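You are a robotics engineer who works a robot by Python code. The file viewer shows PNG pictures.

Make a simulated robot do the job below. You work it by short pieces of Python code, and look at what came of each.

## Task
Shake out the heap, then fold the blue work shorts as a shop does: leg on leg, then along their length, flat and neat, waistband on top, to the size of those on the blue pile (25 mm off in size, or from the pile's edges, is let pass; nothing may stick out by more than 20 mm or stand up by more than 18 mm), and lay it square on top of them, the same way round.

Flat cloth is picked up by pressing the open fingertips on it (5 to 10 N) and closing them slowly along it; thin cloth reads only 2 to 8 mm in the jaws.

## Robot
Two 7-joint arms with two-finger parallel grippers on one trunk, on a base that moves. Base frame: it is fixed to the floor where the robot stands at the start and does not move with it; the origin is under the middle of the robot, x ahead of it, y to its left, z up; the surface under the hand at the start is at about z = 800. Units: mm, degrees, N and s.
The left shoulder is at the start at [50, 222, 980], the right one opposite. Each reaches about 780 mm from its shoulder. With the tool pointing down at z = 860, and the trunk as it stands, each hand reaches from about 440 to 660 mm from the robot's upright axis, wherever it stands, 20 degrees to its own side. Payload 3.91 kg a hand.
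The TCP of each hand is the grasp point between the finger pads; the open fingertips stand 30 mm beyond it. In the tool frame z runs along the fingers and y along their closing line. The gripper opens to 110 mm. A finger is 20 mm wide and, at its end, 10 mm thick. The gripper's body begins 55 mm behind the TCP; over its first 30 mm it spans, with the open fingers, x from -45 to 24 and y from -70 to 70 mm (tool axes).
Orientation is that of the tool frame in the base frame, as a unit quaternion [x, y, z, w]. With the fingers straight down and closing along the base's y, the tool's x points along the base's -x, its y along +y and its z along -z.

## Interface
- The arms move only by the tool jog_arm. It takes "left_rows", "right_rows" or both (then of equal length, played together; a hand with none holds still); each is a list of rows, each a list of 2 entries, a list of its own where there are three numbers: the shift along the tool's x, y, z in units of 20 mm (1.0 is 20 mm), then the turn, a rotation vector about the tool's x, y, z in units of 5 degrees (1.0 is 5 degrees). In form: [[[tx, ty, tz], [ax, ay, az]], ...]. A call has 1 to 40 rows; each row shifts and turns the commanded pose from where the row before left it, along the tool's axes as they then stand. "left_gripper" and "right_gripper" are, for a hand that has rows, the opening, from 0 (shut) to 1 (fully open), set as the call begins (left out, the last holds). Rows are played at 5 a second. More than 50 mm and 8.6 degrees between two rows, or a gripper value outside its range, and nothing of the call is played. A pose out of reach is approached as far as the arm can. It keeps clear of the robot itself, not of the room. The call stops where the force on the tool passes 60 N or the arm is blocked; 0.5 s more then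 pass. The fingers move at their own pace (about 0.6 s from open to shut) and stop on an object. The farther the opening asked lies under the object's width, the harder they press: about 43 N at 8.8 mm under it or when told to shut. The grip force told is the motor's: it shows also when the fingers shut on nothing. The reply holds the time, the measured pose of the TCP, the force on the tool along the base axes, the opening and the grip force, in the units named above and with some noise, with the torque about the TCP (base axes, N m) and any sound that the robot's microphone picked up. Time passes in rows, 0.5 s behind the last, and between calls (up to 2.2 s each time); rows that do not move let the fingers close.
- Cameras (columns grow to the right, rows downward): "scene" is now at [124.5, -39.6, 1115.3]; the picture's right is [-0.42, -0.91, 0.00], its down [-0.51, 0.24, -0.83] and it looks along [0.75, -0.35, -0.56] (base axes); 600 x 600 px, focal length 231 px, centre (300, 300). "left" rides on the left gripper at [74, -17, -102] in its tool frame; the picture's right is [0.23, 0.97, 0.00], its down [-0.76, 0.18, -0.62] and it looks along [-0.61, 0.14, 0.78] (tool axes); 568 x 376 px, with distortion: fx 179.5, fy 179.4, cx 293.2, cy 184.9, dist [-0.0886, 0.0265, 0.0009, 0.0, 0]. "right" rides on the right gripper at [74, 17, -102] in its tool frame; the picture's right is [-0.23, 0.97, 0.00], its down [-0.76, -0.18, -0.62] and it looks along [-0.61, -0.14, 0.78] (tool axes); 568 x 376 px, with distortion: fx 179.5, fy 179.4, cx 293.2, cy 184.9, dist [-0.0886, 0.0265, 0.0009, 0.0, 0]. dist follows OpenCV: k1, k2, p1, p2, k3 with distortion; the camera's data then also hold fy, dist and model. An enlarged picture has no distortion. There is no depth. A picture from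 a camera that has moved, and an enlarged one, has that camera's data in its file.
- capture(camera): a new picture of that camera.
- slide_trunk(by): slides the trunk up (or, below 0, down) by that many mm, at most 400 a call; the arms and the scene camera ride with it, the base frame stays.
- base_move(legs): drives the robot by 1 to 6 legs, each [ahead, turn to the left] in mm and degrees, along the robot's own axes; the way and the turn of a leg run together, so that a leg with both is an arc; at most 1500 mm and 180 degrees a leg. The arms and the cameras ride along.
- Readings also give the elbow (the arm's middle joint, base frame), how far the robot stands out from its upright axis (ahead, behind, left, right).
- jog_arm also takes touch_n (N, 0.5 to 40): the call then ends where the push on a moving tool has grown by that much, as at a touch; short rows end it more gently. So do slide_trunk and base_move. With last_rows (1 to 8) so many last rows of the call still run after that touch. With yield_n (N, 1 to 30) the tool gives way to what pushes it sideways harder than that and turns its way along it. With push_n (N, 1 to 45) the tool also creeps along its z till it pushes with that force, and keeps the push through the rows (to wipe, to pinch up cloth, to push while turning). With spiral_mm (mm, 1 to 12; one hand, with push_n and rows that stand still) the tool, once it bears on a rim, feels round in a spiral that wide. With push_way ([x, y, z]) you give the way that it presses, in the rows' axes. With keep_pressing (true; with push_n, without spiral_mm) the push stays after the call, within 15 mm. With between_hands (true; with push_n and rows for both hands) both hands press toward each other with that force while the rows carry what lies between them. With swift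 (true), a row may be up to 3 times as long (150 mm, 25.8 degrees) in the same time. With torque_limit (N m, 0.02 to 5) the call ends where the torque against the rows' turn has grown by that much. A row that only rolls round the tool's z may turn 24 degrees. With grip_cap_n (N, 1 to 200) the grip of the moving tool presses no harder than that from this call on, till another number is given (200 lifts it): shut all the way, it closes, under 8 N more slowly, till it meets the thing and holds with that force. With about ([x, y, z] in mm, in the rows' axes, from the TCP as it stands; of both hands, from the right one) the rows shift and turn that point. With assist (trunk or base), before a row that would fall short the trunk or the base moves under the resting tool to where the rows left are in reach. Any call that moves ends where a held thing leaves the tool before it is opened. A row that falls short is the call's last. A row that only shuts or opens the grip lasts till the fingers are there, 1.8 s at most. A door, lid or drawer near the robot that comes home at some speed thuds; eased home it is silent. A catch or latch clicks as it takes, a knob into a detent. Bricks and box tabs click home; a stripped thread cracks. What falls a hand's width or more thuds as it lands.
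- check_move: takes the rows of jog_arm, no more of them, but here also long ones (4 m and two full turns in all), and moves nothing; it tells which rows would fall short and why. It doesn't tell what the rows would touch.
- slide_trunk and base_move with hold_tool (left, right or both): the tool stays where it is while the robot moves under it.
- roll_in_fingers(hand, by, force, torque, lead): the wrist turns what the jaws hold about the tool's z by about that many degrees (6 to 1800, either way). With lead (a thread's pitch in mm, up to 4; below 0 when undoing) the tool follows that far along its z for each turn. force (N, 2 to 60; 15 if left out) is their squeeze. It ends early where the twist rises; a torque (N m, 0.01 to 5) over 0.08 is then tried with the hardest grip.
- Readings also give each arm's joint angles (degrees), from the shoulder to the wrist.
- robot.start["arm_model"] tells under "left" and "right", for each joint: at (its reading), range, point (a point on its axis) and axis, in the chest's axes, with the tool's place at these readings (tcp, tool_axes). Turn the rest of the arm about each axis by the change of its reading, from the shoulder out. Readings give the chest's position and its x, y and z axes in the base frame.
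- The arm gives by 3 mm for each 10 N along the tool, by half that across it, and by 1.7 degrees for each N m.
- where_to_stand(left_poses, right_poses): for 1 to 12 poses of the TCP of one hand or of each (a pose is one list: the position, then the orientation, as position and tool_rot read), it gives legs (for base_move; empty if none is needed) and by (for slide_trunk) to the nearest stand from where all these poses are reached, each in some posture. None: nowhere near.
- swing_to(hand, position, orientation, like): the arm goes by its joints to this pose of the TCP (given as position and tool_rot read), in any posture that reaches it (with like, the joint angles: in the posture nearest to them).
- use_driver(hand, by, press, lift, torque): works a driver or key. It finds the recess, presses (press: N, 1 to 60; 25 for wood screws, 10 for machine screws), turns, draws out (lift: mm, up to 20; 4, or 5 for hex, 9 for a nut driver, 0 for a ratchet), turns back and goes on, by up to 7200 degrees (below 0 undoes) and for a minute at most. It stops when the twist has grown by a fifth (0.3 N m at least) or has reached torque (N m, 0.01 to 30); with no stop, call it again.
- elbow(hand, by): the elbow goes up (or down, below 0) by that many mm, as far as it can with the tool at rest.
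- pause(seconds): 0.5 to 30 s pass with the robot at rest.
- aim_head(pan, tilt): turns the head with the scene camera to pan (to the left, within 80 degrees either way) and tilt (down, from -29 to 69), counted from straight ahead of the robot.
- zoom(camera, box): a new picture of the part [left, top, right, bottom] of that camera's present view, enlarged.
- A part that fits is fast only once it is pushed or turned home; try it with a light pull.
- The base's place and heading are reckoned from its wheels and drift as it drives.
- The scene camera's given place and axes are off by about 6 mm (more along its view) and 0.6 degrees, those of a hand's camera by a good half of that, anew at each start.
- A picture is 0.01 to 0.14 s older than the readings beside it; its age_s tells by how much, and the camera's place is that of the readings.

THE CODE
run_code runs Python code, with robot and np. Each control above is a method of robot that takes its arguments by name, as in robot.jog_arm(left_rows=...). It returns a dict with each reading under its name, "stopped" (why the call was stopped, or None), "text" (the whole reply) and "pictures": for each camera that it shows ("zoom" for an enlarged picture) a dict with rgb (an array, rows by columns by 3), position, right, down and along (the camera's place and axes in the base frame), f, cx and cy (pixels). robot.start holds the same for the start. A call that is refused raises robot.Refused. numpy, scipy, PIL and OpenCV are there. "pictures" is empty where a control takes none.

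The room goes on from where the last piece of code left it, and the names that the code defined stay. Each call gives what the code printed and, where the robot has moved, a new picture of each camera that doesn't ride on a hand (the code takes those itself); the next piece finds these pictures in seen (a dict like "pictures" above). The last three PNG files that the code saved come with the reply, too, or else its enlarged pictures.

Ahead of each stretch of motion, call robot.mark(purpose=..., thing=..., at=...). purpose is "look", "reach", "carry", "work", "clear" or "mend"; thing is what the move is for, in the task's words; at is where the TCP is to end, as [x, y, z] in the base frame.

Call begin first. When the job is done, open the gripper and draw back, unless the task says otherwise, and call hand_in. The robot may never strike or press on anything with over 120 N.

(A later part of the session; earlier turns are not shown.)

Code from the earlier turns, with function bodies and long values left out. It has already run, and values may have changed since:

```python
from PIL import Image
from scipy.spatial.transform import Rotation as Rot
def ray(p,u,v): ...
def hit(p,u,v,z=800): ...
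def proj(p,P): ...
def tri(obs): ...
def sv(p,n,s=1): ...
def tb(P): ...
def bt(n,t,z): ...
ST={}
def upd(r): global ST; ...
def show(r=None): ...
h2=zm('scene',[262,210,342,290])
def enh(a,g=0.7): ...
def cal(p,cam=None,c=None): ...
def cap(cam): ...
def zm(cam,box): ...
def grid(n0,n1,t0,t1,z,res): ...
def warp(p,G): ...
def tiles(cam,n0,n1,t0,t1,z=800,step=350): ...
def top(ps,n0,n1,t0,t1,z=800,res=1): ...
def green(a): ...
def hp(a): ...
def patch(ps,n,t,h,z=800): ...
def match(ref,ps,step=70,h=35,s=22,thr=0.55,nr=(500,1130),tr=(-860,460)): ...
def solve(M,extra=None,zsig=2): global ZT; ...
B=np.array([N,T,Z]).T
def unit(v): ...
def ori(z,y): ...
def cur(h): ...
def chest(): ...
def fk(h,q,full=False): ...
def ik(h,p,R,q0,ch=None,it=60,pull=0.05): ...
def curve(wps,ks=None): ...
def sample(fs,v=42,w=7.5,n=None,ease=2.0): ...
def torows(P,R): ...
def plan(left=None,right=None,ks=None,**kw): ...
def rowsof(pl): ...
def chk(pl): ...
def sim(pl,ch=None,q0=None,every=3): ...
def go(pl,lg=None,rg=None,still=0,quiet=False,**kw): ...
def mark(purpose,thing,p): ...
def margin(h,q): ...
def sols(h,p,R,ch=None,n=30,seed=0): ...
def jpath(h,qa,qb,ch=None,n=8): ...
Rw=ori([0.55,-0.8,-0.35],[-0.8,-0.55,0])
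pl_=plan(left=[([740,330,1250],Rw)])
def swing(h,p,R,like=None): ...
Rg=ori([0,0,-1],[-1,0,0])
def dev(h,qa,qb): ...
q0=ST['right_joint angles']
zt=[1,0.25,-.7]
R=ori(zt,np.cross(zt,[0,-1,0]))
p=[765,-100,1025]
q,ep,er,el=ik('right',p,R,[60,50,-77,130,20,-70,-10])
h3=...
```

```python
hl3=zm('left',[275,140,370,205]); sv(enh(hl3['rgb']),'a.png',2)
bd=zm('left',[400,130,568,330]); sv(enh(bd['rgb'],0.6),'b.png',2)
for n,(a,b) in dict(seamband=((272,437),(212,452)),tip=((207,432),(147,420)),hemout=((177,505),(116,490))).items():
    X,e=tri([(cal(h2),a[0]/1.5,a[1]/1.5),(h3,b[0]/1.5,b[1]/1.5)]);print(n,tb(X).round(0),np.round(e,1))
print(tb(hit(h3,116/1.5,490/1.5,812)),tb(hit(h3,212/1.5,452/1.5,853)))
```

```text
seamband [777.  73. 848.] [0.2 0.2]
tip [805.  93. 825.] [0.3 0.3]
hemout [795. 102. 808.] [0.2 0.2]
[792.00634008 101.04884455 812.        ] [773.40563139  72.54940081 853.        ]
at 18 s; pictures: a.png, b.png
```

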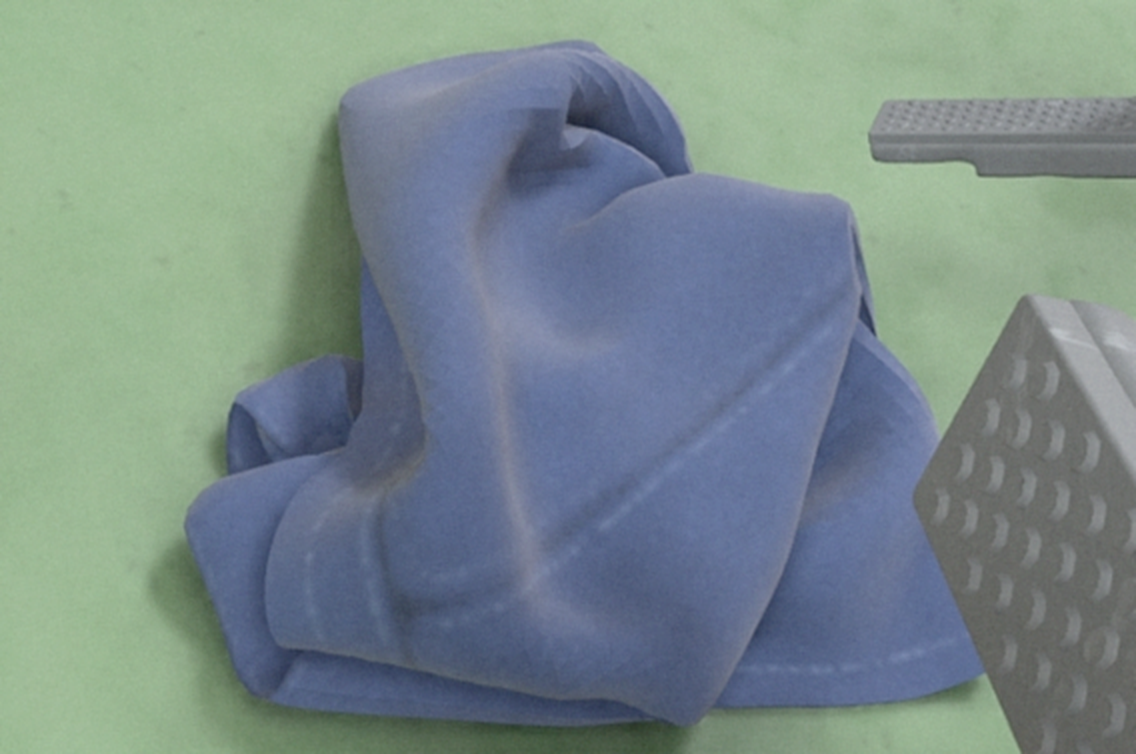

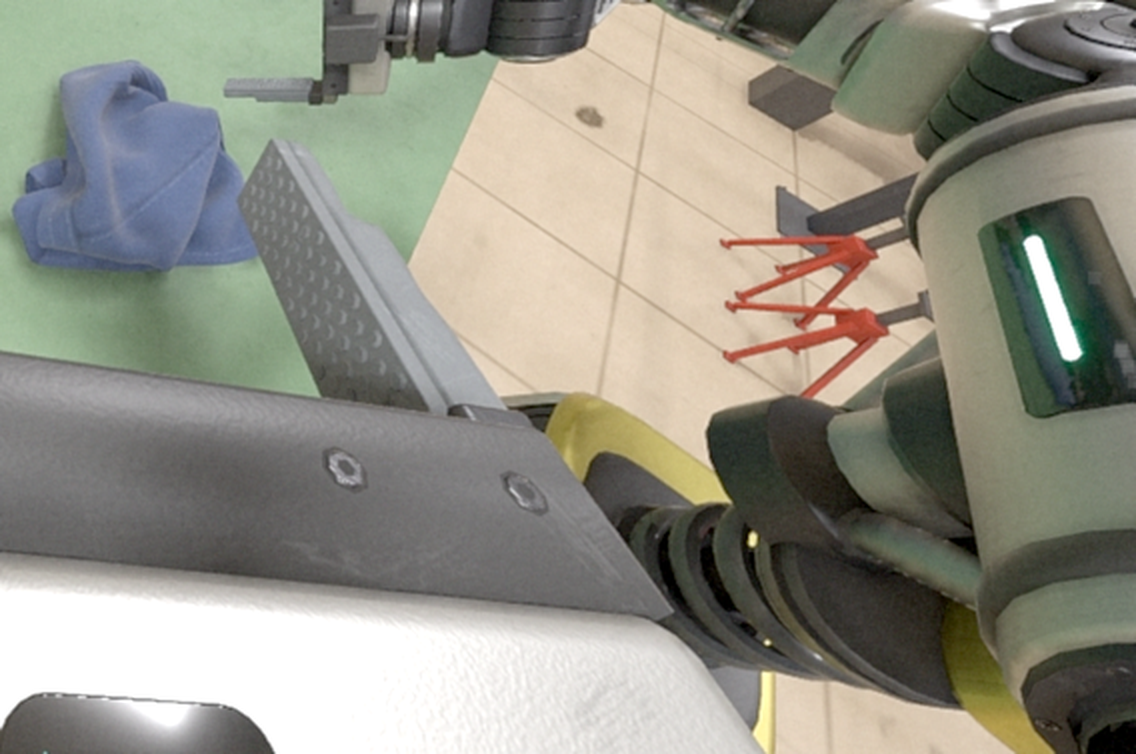

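```python
Rg=ori([0,0.1,-1],[-0.93,0.36,0])
pg=np.array([790,60,853.])
pl_=plan(right=[([785,35,965],Rg),(pg-Rg[:,2]*45,Rg)]);chk(pl_)
mark('reach','waistband of the blue work shorts',pg)
go(pl_,rg=0.75)
R3=cap('right')
go(plan(right=[(pg,Rg)],v=12),touch_n=9)
R4=cap('right');hl4=zm('left',[275,140,370,205])
sv(np.vstack([R3['rgb'],R4['rgb']]),'a.png',1.5);sv(enh(hl4['rgb']),'b.png',1.6)
```

```text
13 rows: every row is in reach
right at [788.8  55.2 897.4] err [-1.2 -0.3 -0.4] 0.3 F [-1.9, -3.9, 2.4] open 82.9 grip 0.1 q [ 61.   5. -70.  71.  60. -90. -10.]
rows 13 t 20.6 stopped None ["right joints allow a turn about the tool's z of: [210.0, -160.0]"]
right at [790.9  60.3 853.2] err [0.9 0.3 0.2] 0.2 F [0.8, -0.1, -0.2] open 82.9 grip 0.1 q [ 58.   3. -72.  65.  58. -84. -12.]
rows 6 t 23.2 stopped None ["right joints allow a turn about the tool's z of: [210.0, -160.0]"]
at 23 s; pictures: scene, a.png, b.png
```

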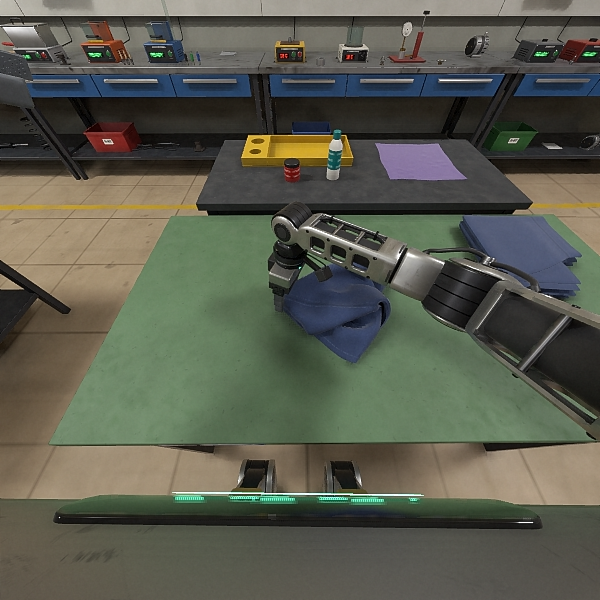

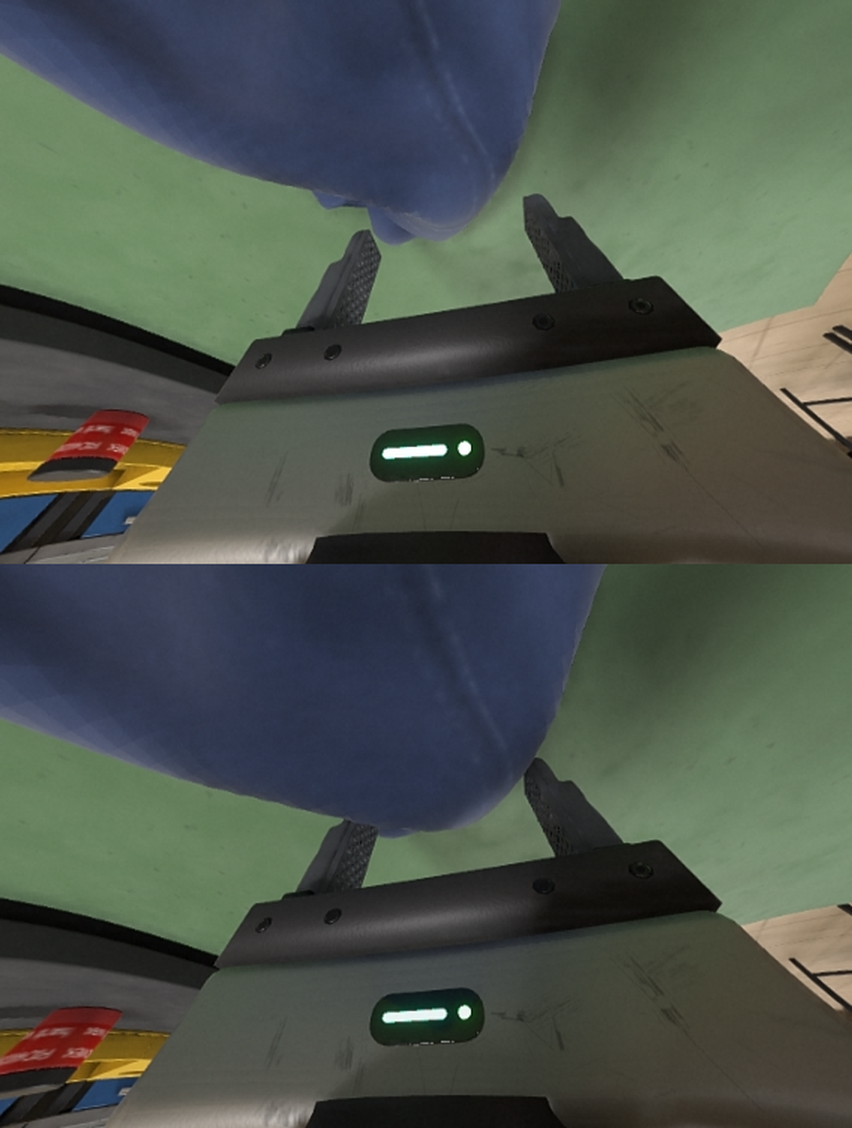

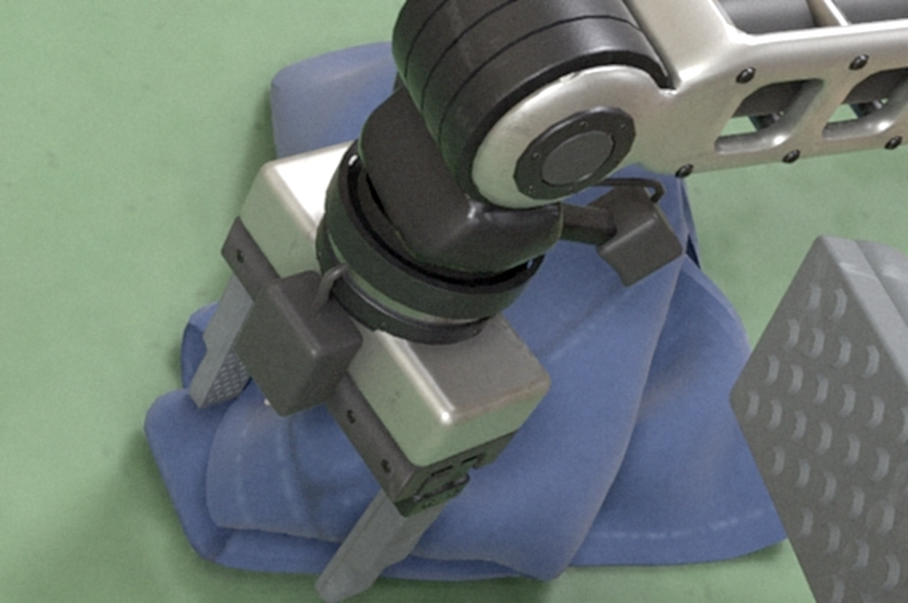

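```python
ZR=[[0,0,0],[0,0,0]]
def grip(left=None,right=None,n=4,**kw):
    if left is not None: kw.update(left_rows=[ZR]*n,left_gripper=left)
    if right is not None: kw.update(right_rows=[ZR]*n,right_gripper=right)
    r=upd(robot.jog_arm(**kw))
    for h,g in(('left',left),('right',right)):
        if g is not None: print(h,'at',cur(h)[0].round(1),'F',ST[h+'_ft_force'],'open',ST[h+'_opening'],'grip',ST[h+'_grip_force'])
    print('t',r['t'],r['stopped'],[x for x in r['text'].split('\n') if x.split(':')[0] not in robot.start and 'joints allow' not in x]);return r
mark('work','waistband of the blue work shorts',pg)
grip(right=0)
R4=cap('right');hl4=zm('left',[275,140,370,205])
sv(R4,'a.png',1.5);sv(enh(hl4['rgb']),'b.png',1.6)
Rh=ori([0.15,1,-.35],[-1,0.15,0])
lift=plan(right=[([790,40,1050],ori([0.05,.45,-1],[-1,0.25,0])),([780,-20,1440],Rh)]);chk(lift);sim(lift,every=5);
```

```text
right at [790.8  59.9 853.5] F [0.9, 0.3, -0.3] open 5.4 grip 43.5
t 25.6 None ['left_mean force: [-0.78, -0.8, -1.53]', 'right_mean force: [0.44, 0.43, -0.01]']
17 rows: every row is in reach
right 0 [791.  60. 854.] [ 59.   3. -73.  65.  58. -84. -12.] 0.0 0.0 [ 619. -191. 1059.]
right 5 [ 790.   45. 1011.] [ 70.  16. -66.  86.  76. -87. -12.] 0.0 0.0 [ 637. -260. 1117.]
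right 10 [ 788.   19. 1206.] [ 83.  25. -53.  90.  97. -85. -15.] 0.0 0.0 [ 637. -305. 1190.]
right 15 [ 782.  -13. 1401.] [ 95.  25. -39.  78. 110. -82. -18.] 0.0 0.0 [ 633. -310. 1251.]
right 17 [ 780.  -20. 1440.] [ 98.  24. -36.  75. 111. -80. -18.] 0.0 0.0 [ 632. -306. 1264.]
at 26 s; pictures: scene, a.png, b.png
```

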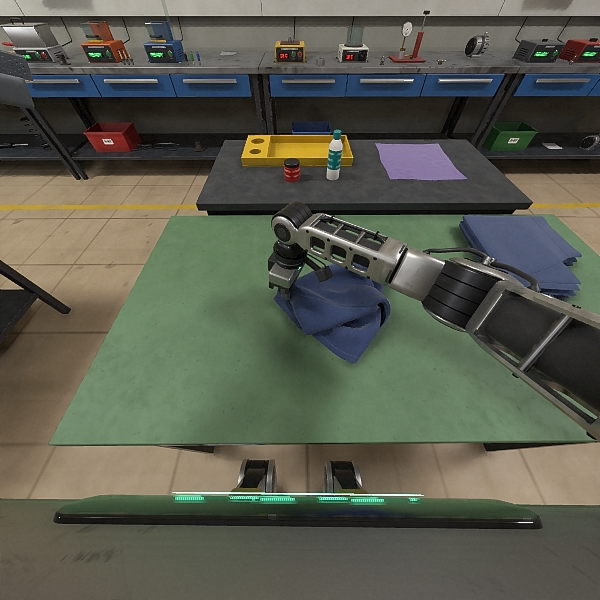

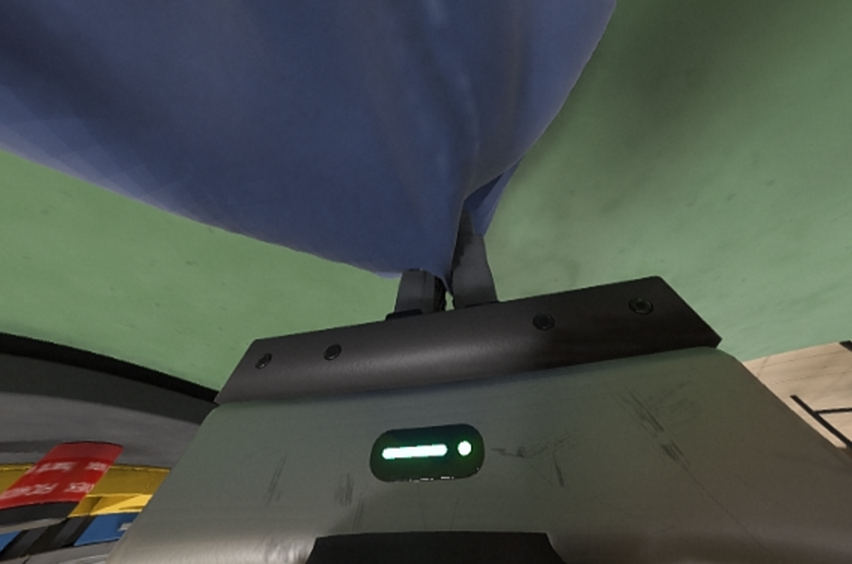

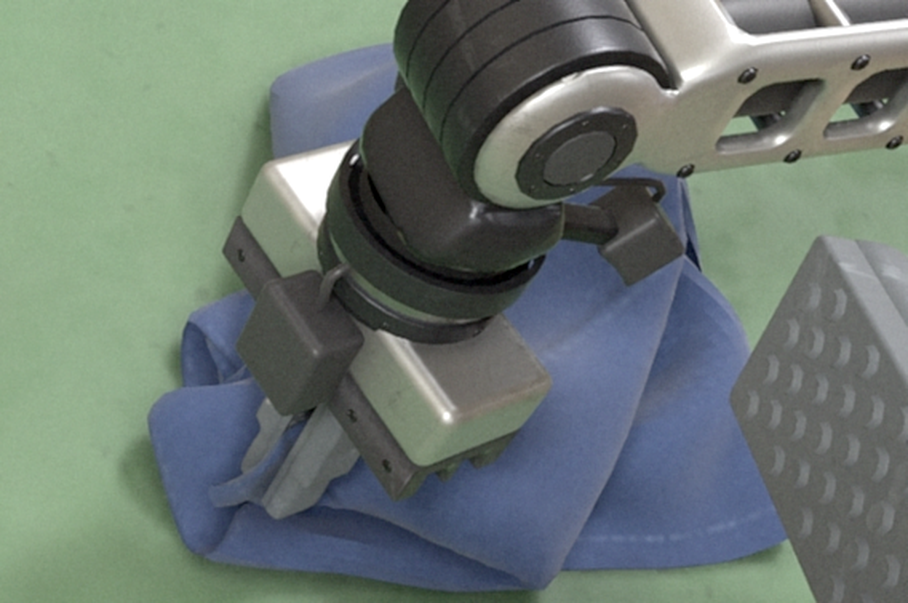

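```python
mark('work','shake out the heap',[780,-20,1440])
go(lift)
upd(robot.aim_head(pan=0,tilt=28))
L5=cap('left');R5=cap('right')
sv(np.vstack([L5['rgb'],R5['rgb']]),'a.png',1.5)
```

```text
right at [ 781.7  -19.2 1439.5] err [ 1.7  0.8 -0.5] 0.2 F [0.6, -2.4, -6.5] open 5.1 grip 43.2 q [ 93.  16. -22.  74.  99. -90. -16.]
rows 17 t 30.1 stopped None ["right joints allow a turn about the tool's z of: [190.0, -150.0]"]
at 33 s; pictures: scene, a.png
```

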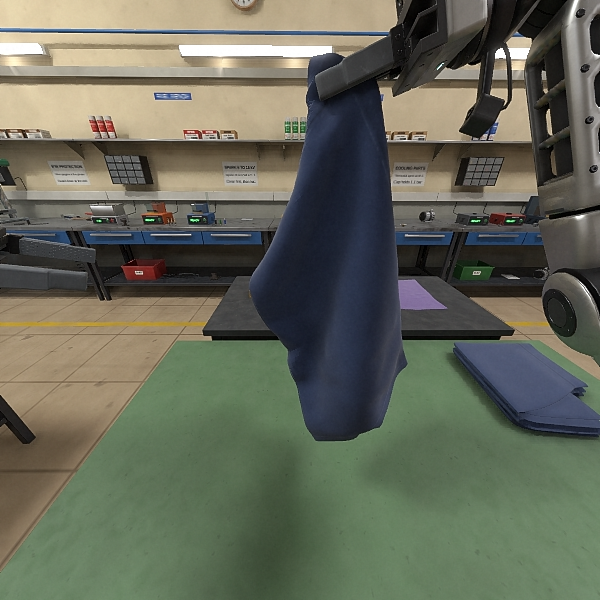

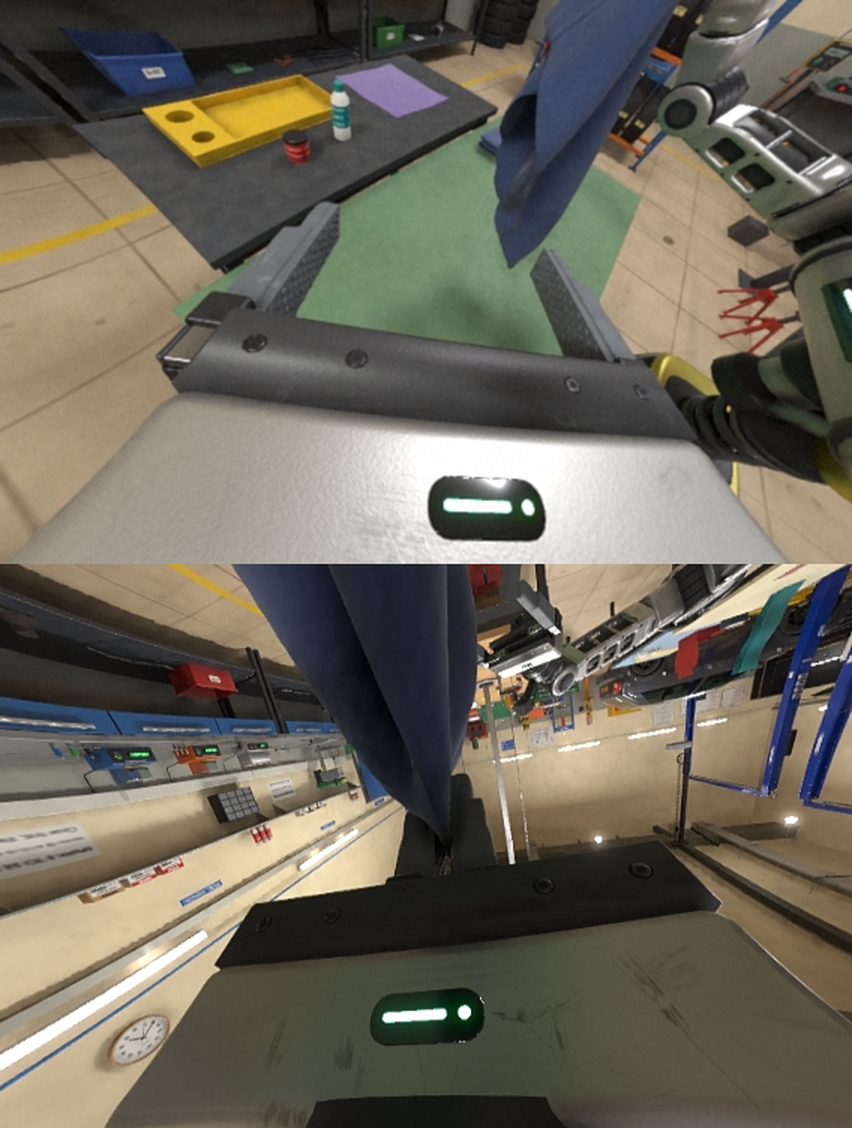

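```python
a=zm('scene',[220,40,440,260]);b=zm('scene',[220,230,440,450]);c=zm('left',[290,0,470,190])
sv(enh(a['rgb'],.55),'a.png',1.5);sv(enh(b['rgb'],.55),'b.png',1.5);sv(enh(c['rgb'],.6),'c.png',2)
```

```text
at 37 s; pictures: a.png, b.png, c.png
```

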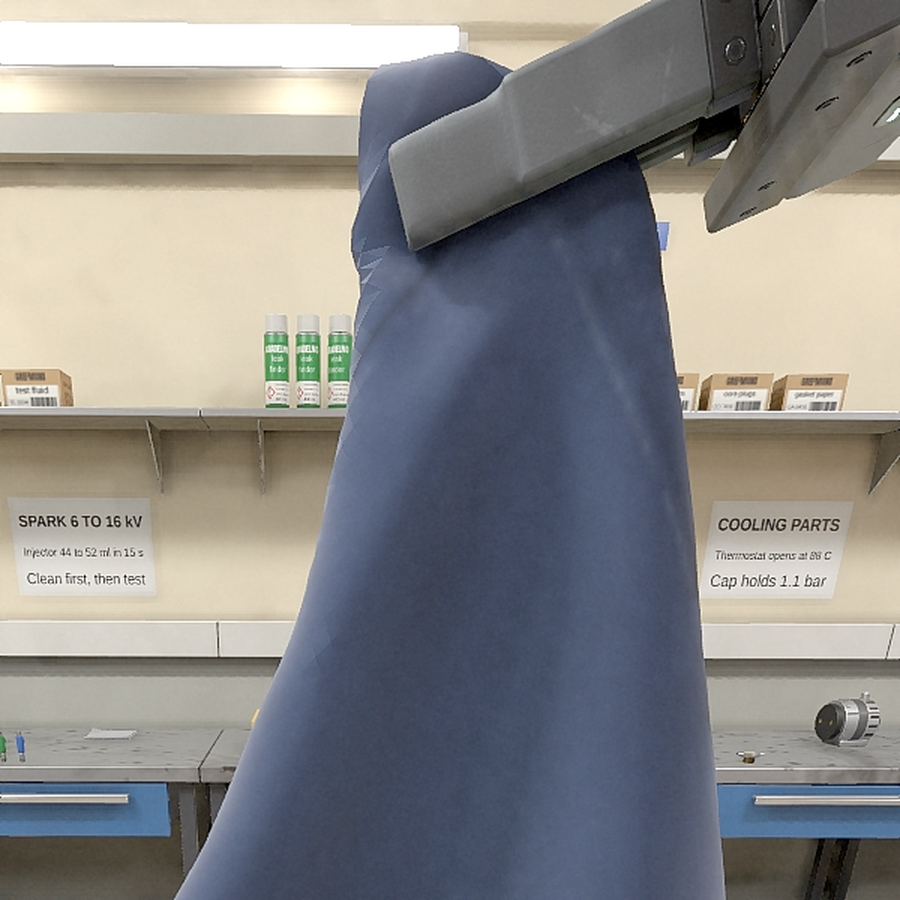

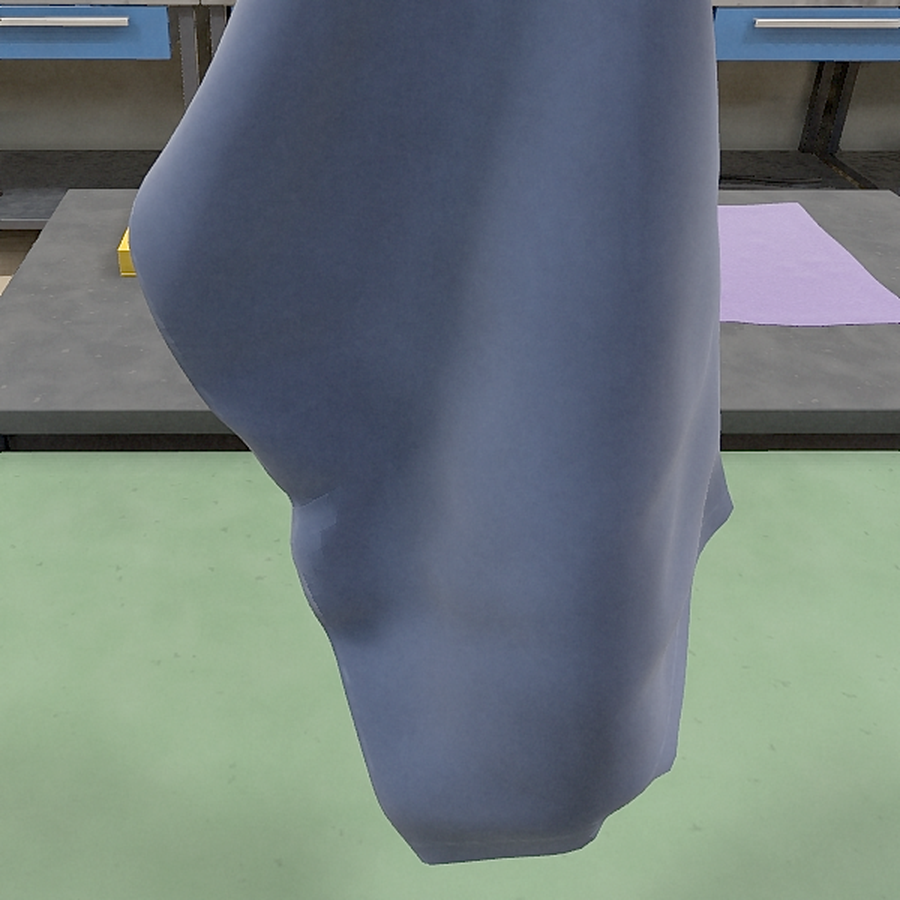

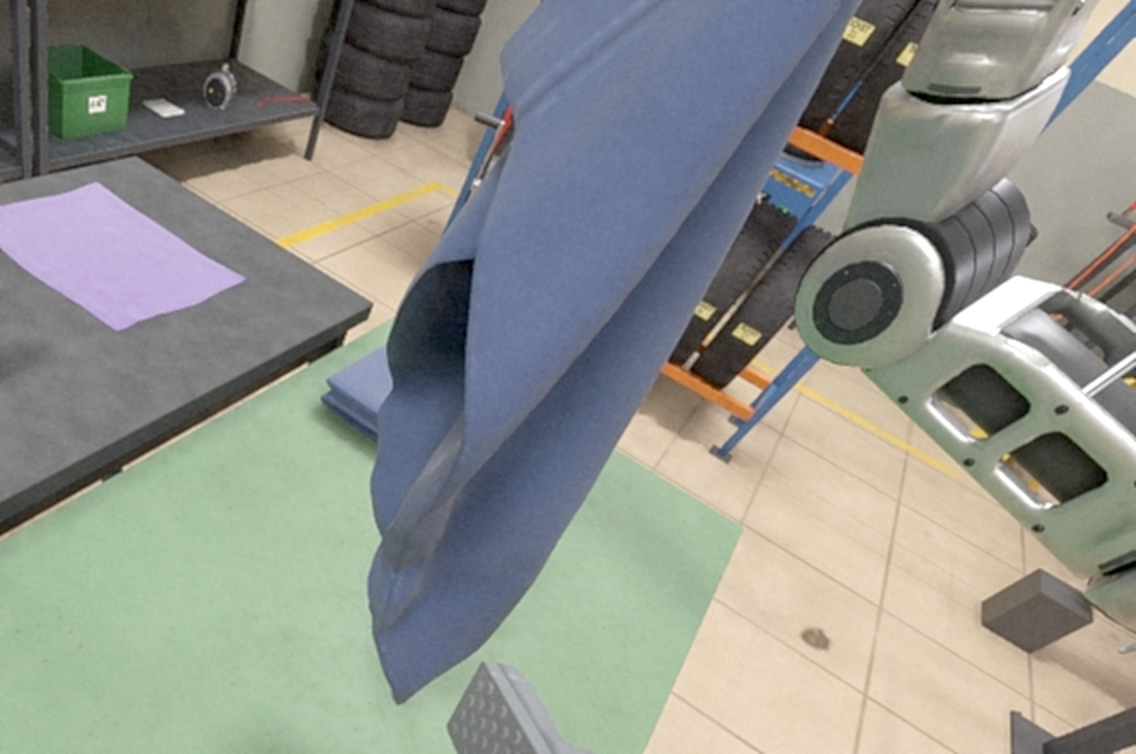

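```python
c2=zm('left',[335,0,455,80]);d=zm('right',[140,0,360,190])
sv(enh(c2['rgb'],.6),'a.png',2);sv(enh(d['rgb'],.5),'b.png',2)
X,e=tri([(b,430/1.5,864/1.5),(c,399/2,703/2)]);print('bottom',tb(X).round(0),e)
dd=ray(c,503/2,50/2);o=c['position']
print(tb(o).round(0),[tb(o+dd*s).round(0) for s in(400,450,500,550)])
```

```text
bottom [722. -17. 913.] [0.4902362389719262, 0.49023623897186325]
[ 714.  396. 1352.] [array([ 848.,   24., 1295.]), array([ 865.,  -22., 1288.]), array([ 882.,  -69., 1281.]), array([ 899., -116., 1274.])]
at 40 s; pictures: a.png, b.png
```

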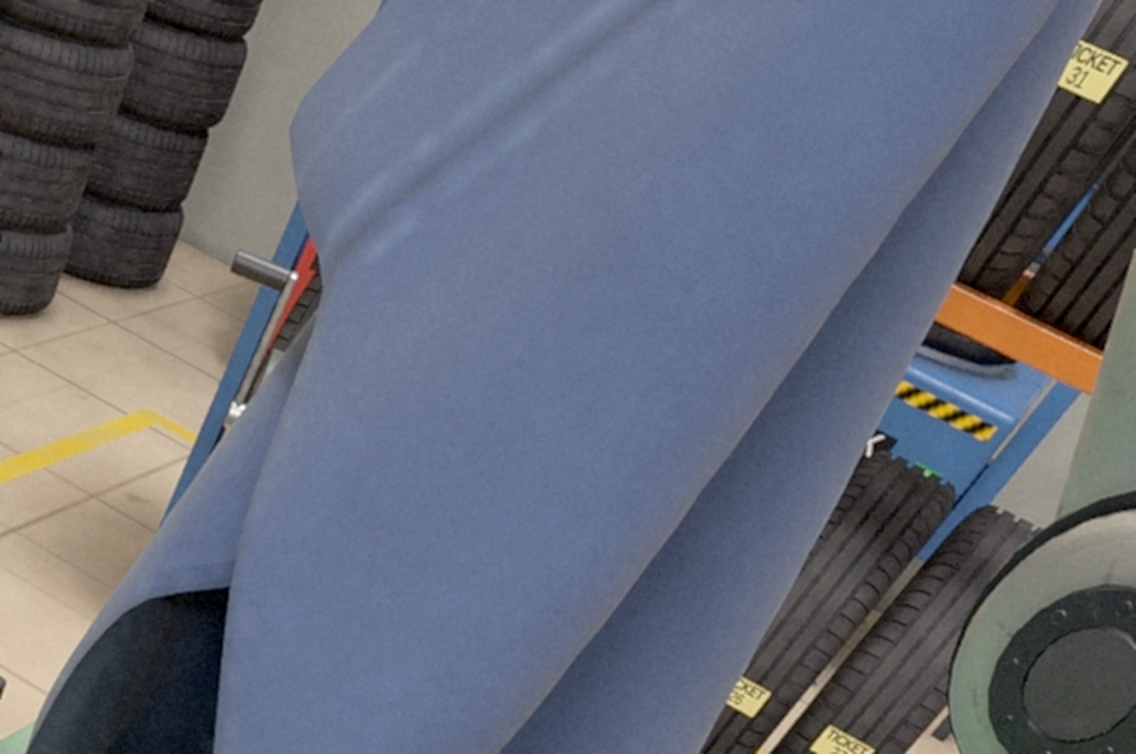

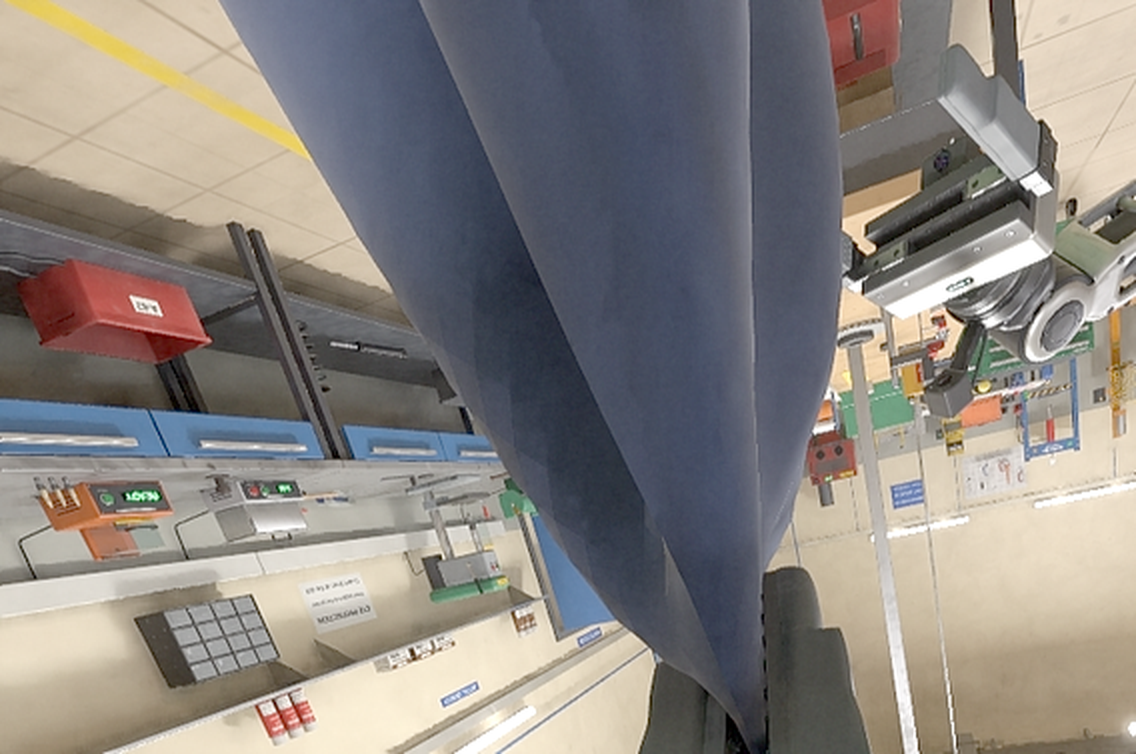

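```python
def hz(az,dip,xup=None):
    a,d=np.radians([az,dip]);z=np.array([np.cos(a)*np.cos(d),np.sin(a)*np.cos(d),-np.sin(d)])
    side=np.array([-np.sin(a),np.cos(a),0])
    return ori(z,-side if xup else side)
print(cur('right')[1].round(2),hz(81,19).round(2))
pl_=plan(right=[([675,20,1400],hz(123,25))],left=[([770,215,1245],hz(-108,0,True))]);chk(pl_);sim(pl_,every=4);
```

```text
[[-0.05 -0.99  0.14]
 [-0.32  0.14  0.93]
 [-0.94  0.   -0.33]] [[-0.05 -0.99  0.15]
 [-0.32  0.16  0.93]
 [-0.95 -0.   -0.33]]
10 rows: every row is in reach
left 0 [ 740.  330. 1250.] [ 91.  92. -70. 110. 141. -53. 136.] 0.0 0.0 [ 377.  550. 1216.]
left 4 [ 752.  286. 1248.] [ 84.  80. -68.  99. 158. -62. 118.] 0.0 0.0 [ 438.  541. 1210.]
left 8 [ 766.  230. 1246.] [ 70.  56. -51.  81. 160. -83. 111.] 0.0 0.0 [ 540.  488. 1161.]
left 10 [ 770.  215. 1245.] [ 66.  47. -42.  76. 156. -91. 114.] 0.0 0.0 [ 568.  458. 1138.]
right 0 [ 782.  -19. 1439.] [ 93.  16. -23.  74. 100. -89. -16.] 0.0 0.0 [ 647. -272. 1245.]
right 4 [ 741.   -5. 1424.] [ 93.  16. -26.  74. 113. -93. -22.] 0.0 0.0 [ 649. -267. 1243.]
right 8 [ 689.   15. 1405.] [  93.   12.  -29.   73.  126. -100.  -30.] 0.0 0.0 [ 654. -246. 1241.]
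right 10 [ 675.   20. 1400.] [  93.   11.  -31.   73.  129. -101.  -31.] 0.0 0.0 [ 654. -241. 1242.]
at 41 s; pictures: scene
```

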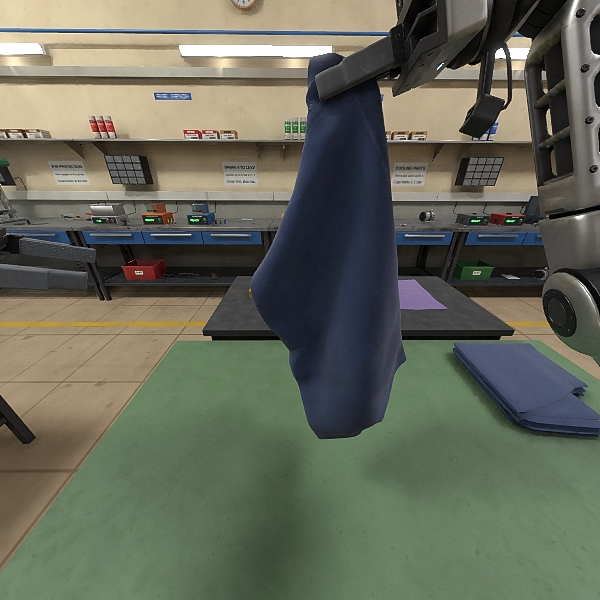

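```python
pl_=plan(right=[([675,20,1400],hz(123,25))],left=[([770,215,1245],hz(-108,0,True))],n=13,ease=4)
mark('reach','waistband corner of the blue work shorts',[770,215,1245])
go(pl_)
```

```text
left at [ 769.8  215.2 1244.8] err [-0.2  0.2 -0.2] 0.3 F [-2.5, -0.1, -0.1] open 110.1 grip 0.1 q [ 72.  50. -53.  76. 162. -89. 109.]
right at [ 675.    20.  1400.8] err [-0.   0.   0.8] 0.2 F [-0.5, -2.3, -4.4] open 5.1 grip 42.9 q [  91.    7.  -24.   73.  124. -105.  -28.]
rows 13 t 44.5 stopped None ["left joints allow a turn about the tool's z of: [310.0, -60.0]", "right joints allow a turn about the tool's z of: [220.0, -150.0]"]
at 45 s; pictures: scene
```

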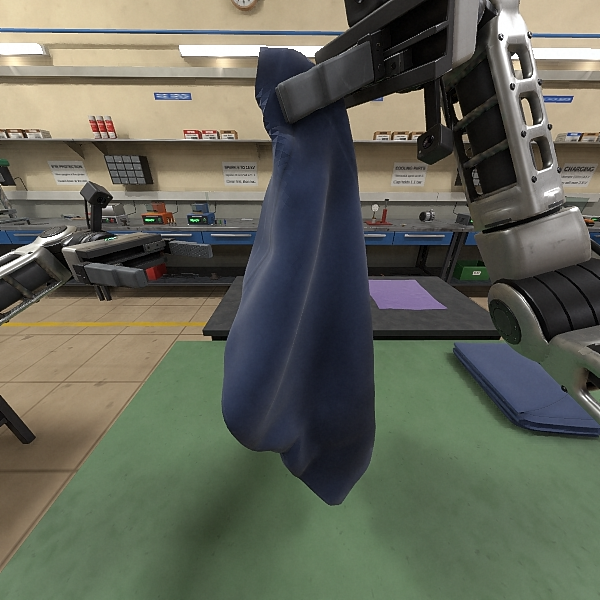

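```python
L6=cap('left');S6=cap('scene')
sv(enh(L6['rgb']),'a.png',2)
a=zm('scene',[150,20,450,320]);sv(enh(a['rgb'],.55),'b.png',1.5)
```

```text
at 49 s; pictures: a.png, b.png
```

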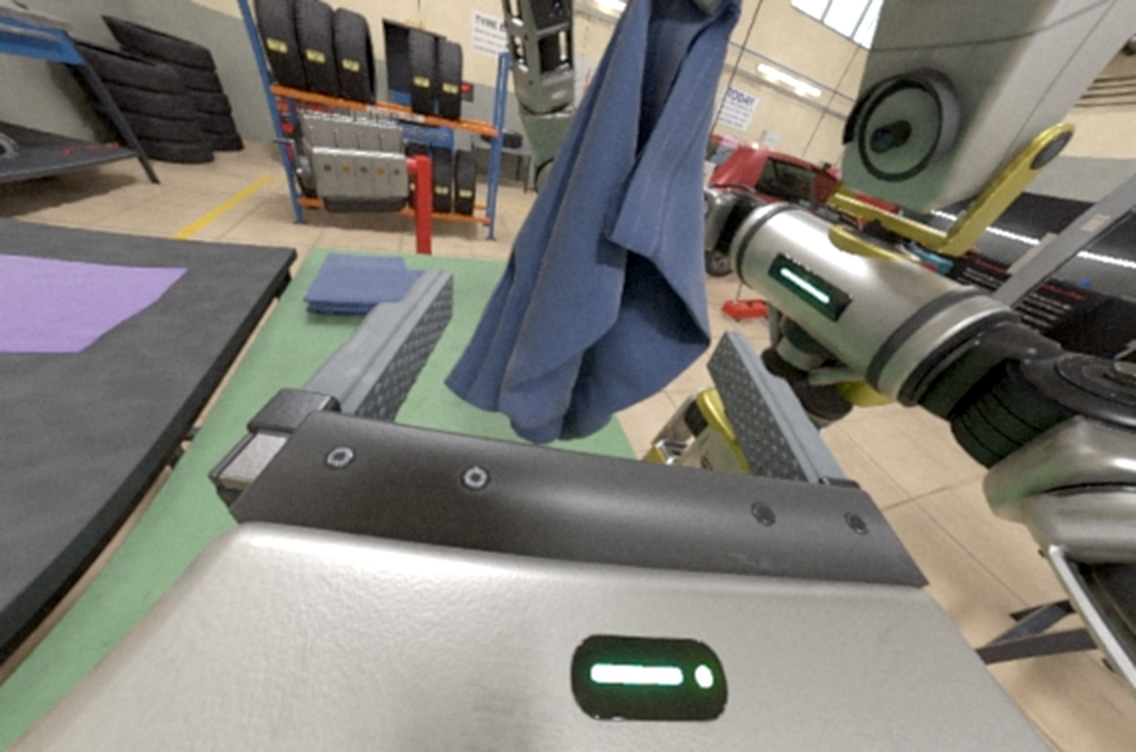

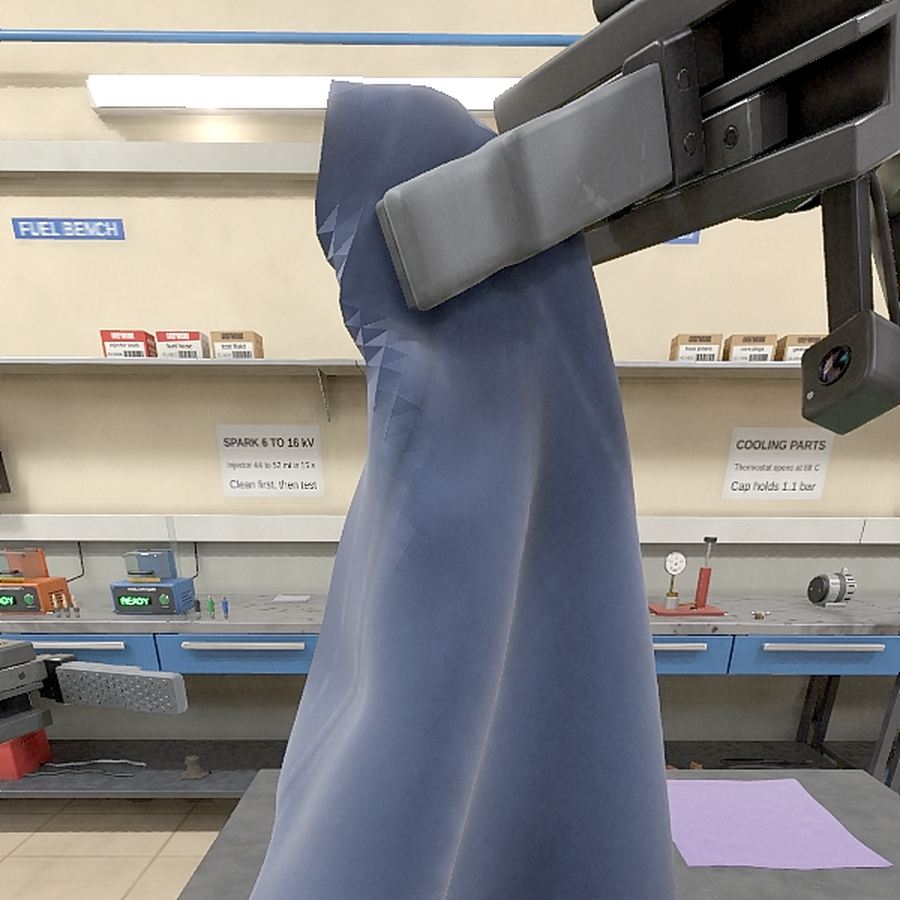

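```python
c=zm('left',[240,0,390,200]);a=zm('scene',[190,170,350,330])
from PIL import ImageDraw
def draw(p,pts,s=1.5,g=.6,labels=None):
    im=Image.fromarray(enh(p['rgb'],g));im=im.resize((int(im.width*s),int(im.height*s)),Image.LANCZOS);d=ImageDraw.Draw(im)
    for i,P in enumerate(pts):
        u,v=proj(p,B@np.array(P,float))*s;d.ellipse([u-3,v-3,u+3,v+3],outline='red');d.text((u+5,v-5),str(labels[i]) if labels is not None else str(i),fill='yellow')
    return im
dd=ray(L6,305,119);o=L6['position'];ss=list(range(200,380,20));pts=[tb(o+dd*s) for s in ss]
print(np.round(pts))
draw(a,pts,labels=ss).save('a.png');draw(c,[],2.2).save('b.png')
```

```text
[[ 732.  133. 1261.]
 [ 724.  116. 1255.]
 [ 715.   98. 1250.]
 [ 707.   81. 1244.]
 [ 698.   64. 1238.]
 [ 690.   47. 1233.]
 [ 682.   29. 1227.]
 [ 673.   12. 1222.]
 [ 665.   -5. 1216.]]
at 50 s; pictures: a.png, b.png
```

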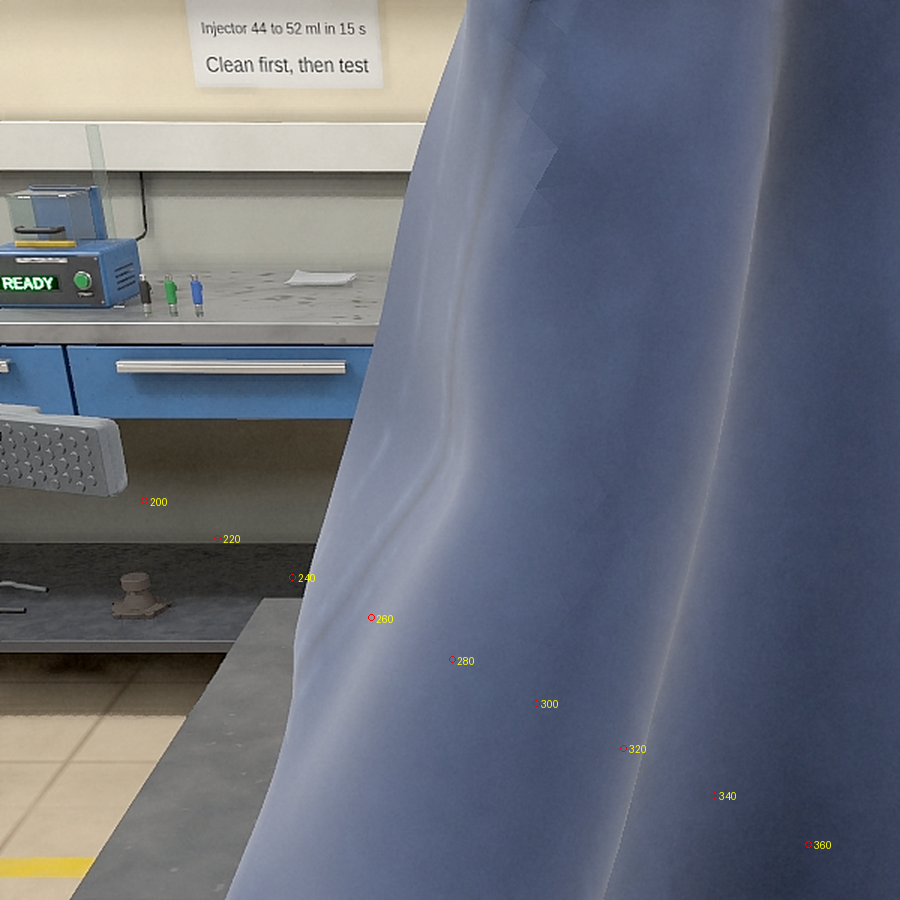

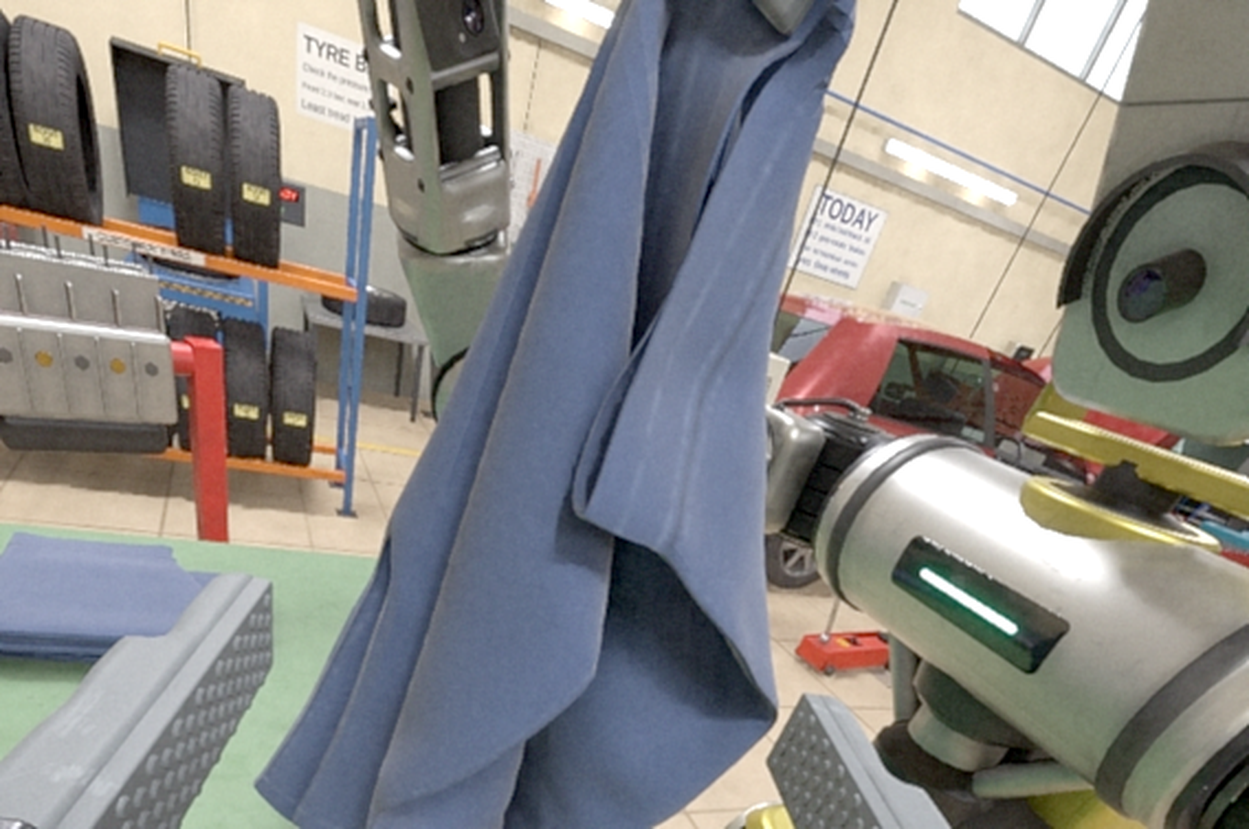

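```python
def epi(p,uv,q,rng,s=1.5):
    dd=ray(p,*uv);return [tb(p['position']+dd*k) for k in rng]
ss=list(range(220,340,10))
pts=[];lab=[]
for uv in((672,552),(700,400),(735,655)):
    pts+=epi(c,np.array(uv)/2.2,a,ss);lab+=ss
draw(a,pts,labels=lab).save('a.png')
for n,(u1,u2) in dict(seamend=((672,552),(297,670)),bend=((700,400),(448,460))).items():
    X,e=tri([(c,u1[0]/2.2,u1[1]/2.2),(a,u2[0]/1.5,u2[1]/1.5)]);print(n,tb(X).round(0),np.round(e,1))
```

```text
seamend [ 676.   93. 1242.] [4.7 4.7]
bend [ 662.   59. 1286.] [3.4 3.4]
at 50 s; pictures: a.png
```

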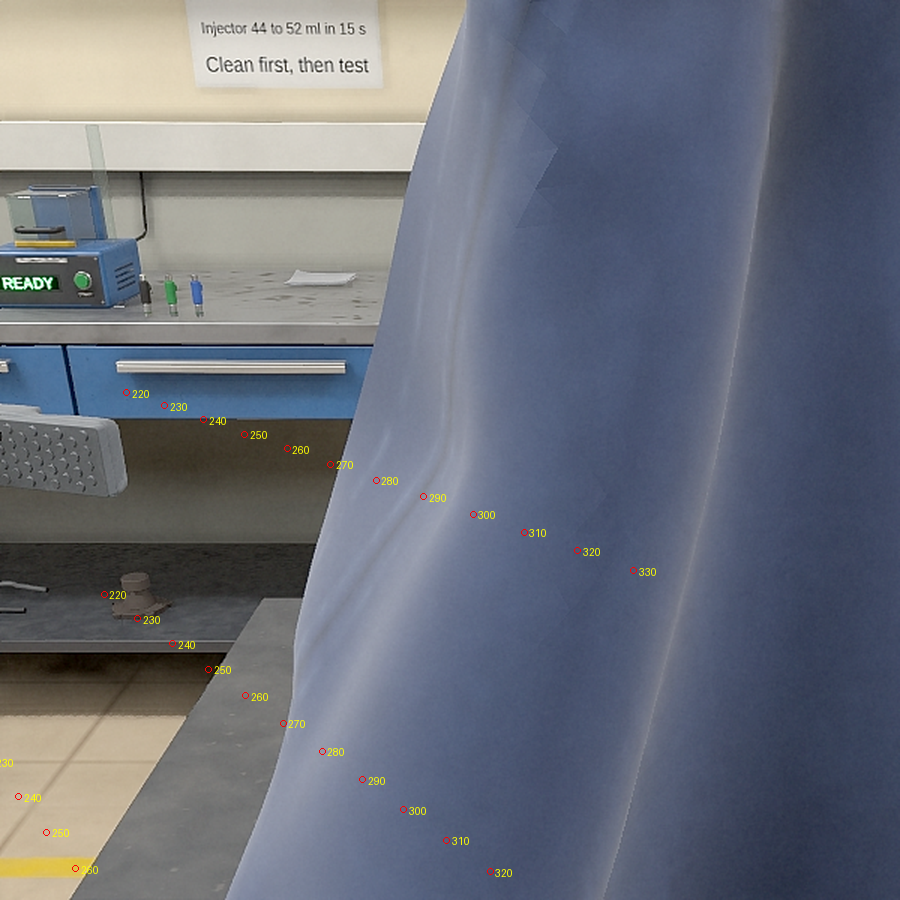

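```python
for uv in((590,680),(577,515)):
    print([(k,p.round(0),round(np.linalg.norm(p-[662,42,1395]))) for k,p in zip(range(240,360,20),epi(c,np.array(uv)/2.2,a,range(240,360,20)))])
zg=unit([-0.55,-0.57,0.61]);Rl=ori(zg,[0.22,-0.81,-0.54]);print(Rl.round(2))
G=np.array([691,85,1250.])
pl_=plan(left=[(G-80*zg,Rl)]);chk(pl_);sim(pl_,every=4);
chk(plan(left=[(G-80*zg,Rl),(G,Rl)]))
```

```text
[(240, array([ 707.,  125., 1203.]), 214), (260, array([ 698.,  110., 1193.]), 216), (280, array([ 689.,   95., 1183.]), 220), (300, array([ 680.,   80., 1174.]), 225), (320, array([ 671.,   65., 1164.]), 232), (340, array([ 662.,   50., 1155.]), 240)]
[(240, array([ 716.,   99., 1249.]), 166), (260, array([ 708.,   81., 1243.]), 163), (280, array([ 699.,   64., 1237.]), 163), (300, array([ 691.,   47., 1232.]), 166), (320, array([ 683.,   29., 1226.]), 171), (340, array([ 674.,   12., 1220.]), 178)]
[[-0.8   0.23 -0.55]
 [ 0.16 -0.81 -0.57]
 [-0.57 -0.55  0.61]]
20 rows: every row is in reach
left 0 [ 770.  215. 1245.] [ 69.  49. -47.  76. 159. -89. 111.] 0.0 0.0 [ 565.  464. 1147.]
left 4 [ 763.  199. 1237.] [ 51.  40. -23.  84. 148. -84. 100.] 0.0 0.0 [ 558.  437. 1077.]
left 8 [ 756.  181. 1227.] [ 39.  24.  -5.  88. 138. -85.  80.] 0.0 0.0 [ 554.  368. 1010.]
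left 12 [ 749.  165. 1219.] [ 35.   9.   4.  87. 135. -91.  55.] 0.0 0.0 [553. 296. 982.]
left 16 [ 742.  147. 1209.] [ 36.  -1.   6.  81. 137. -99.  25.] 0.0 0.0 [558. 249. 982.]
left 20 [ 735.  131. 1201.] [  39.   -3.    2.   75.  140. -106.    1.] 0.0 0.0 [567. 236. 990.]
22 rows: every row is in reach
at 50 s; pictures: scene
```

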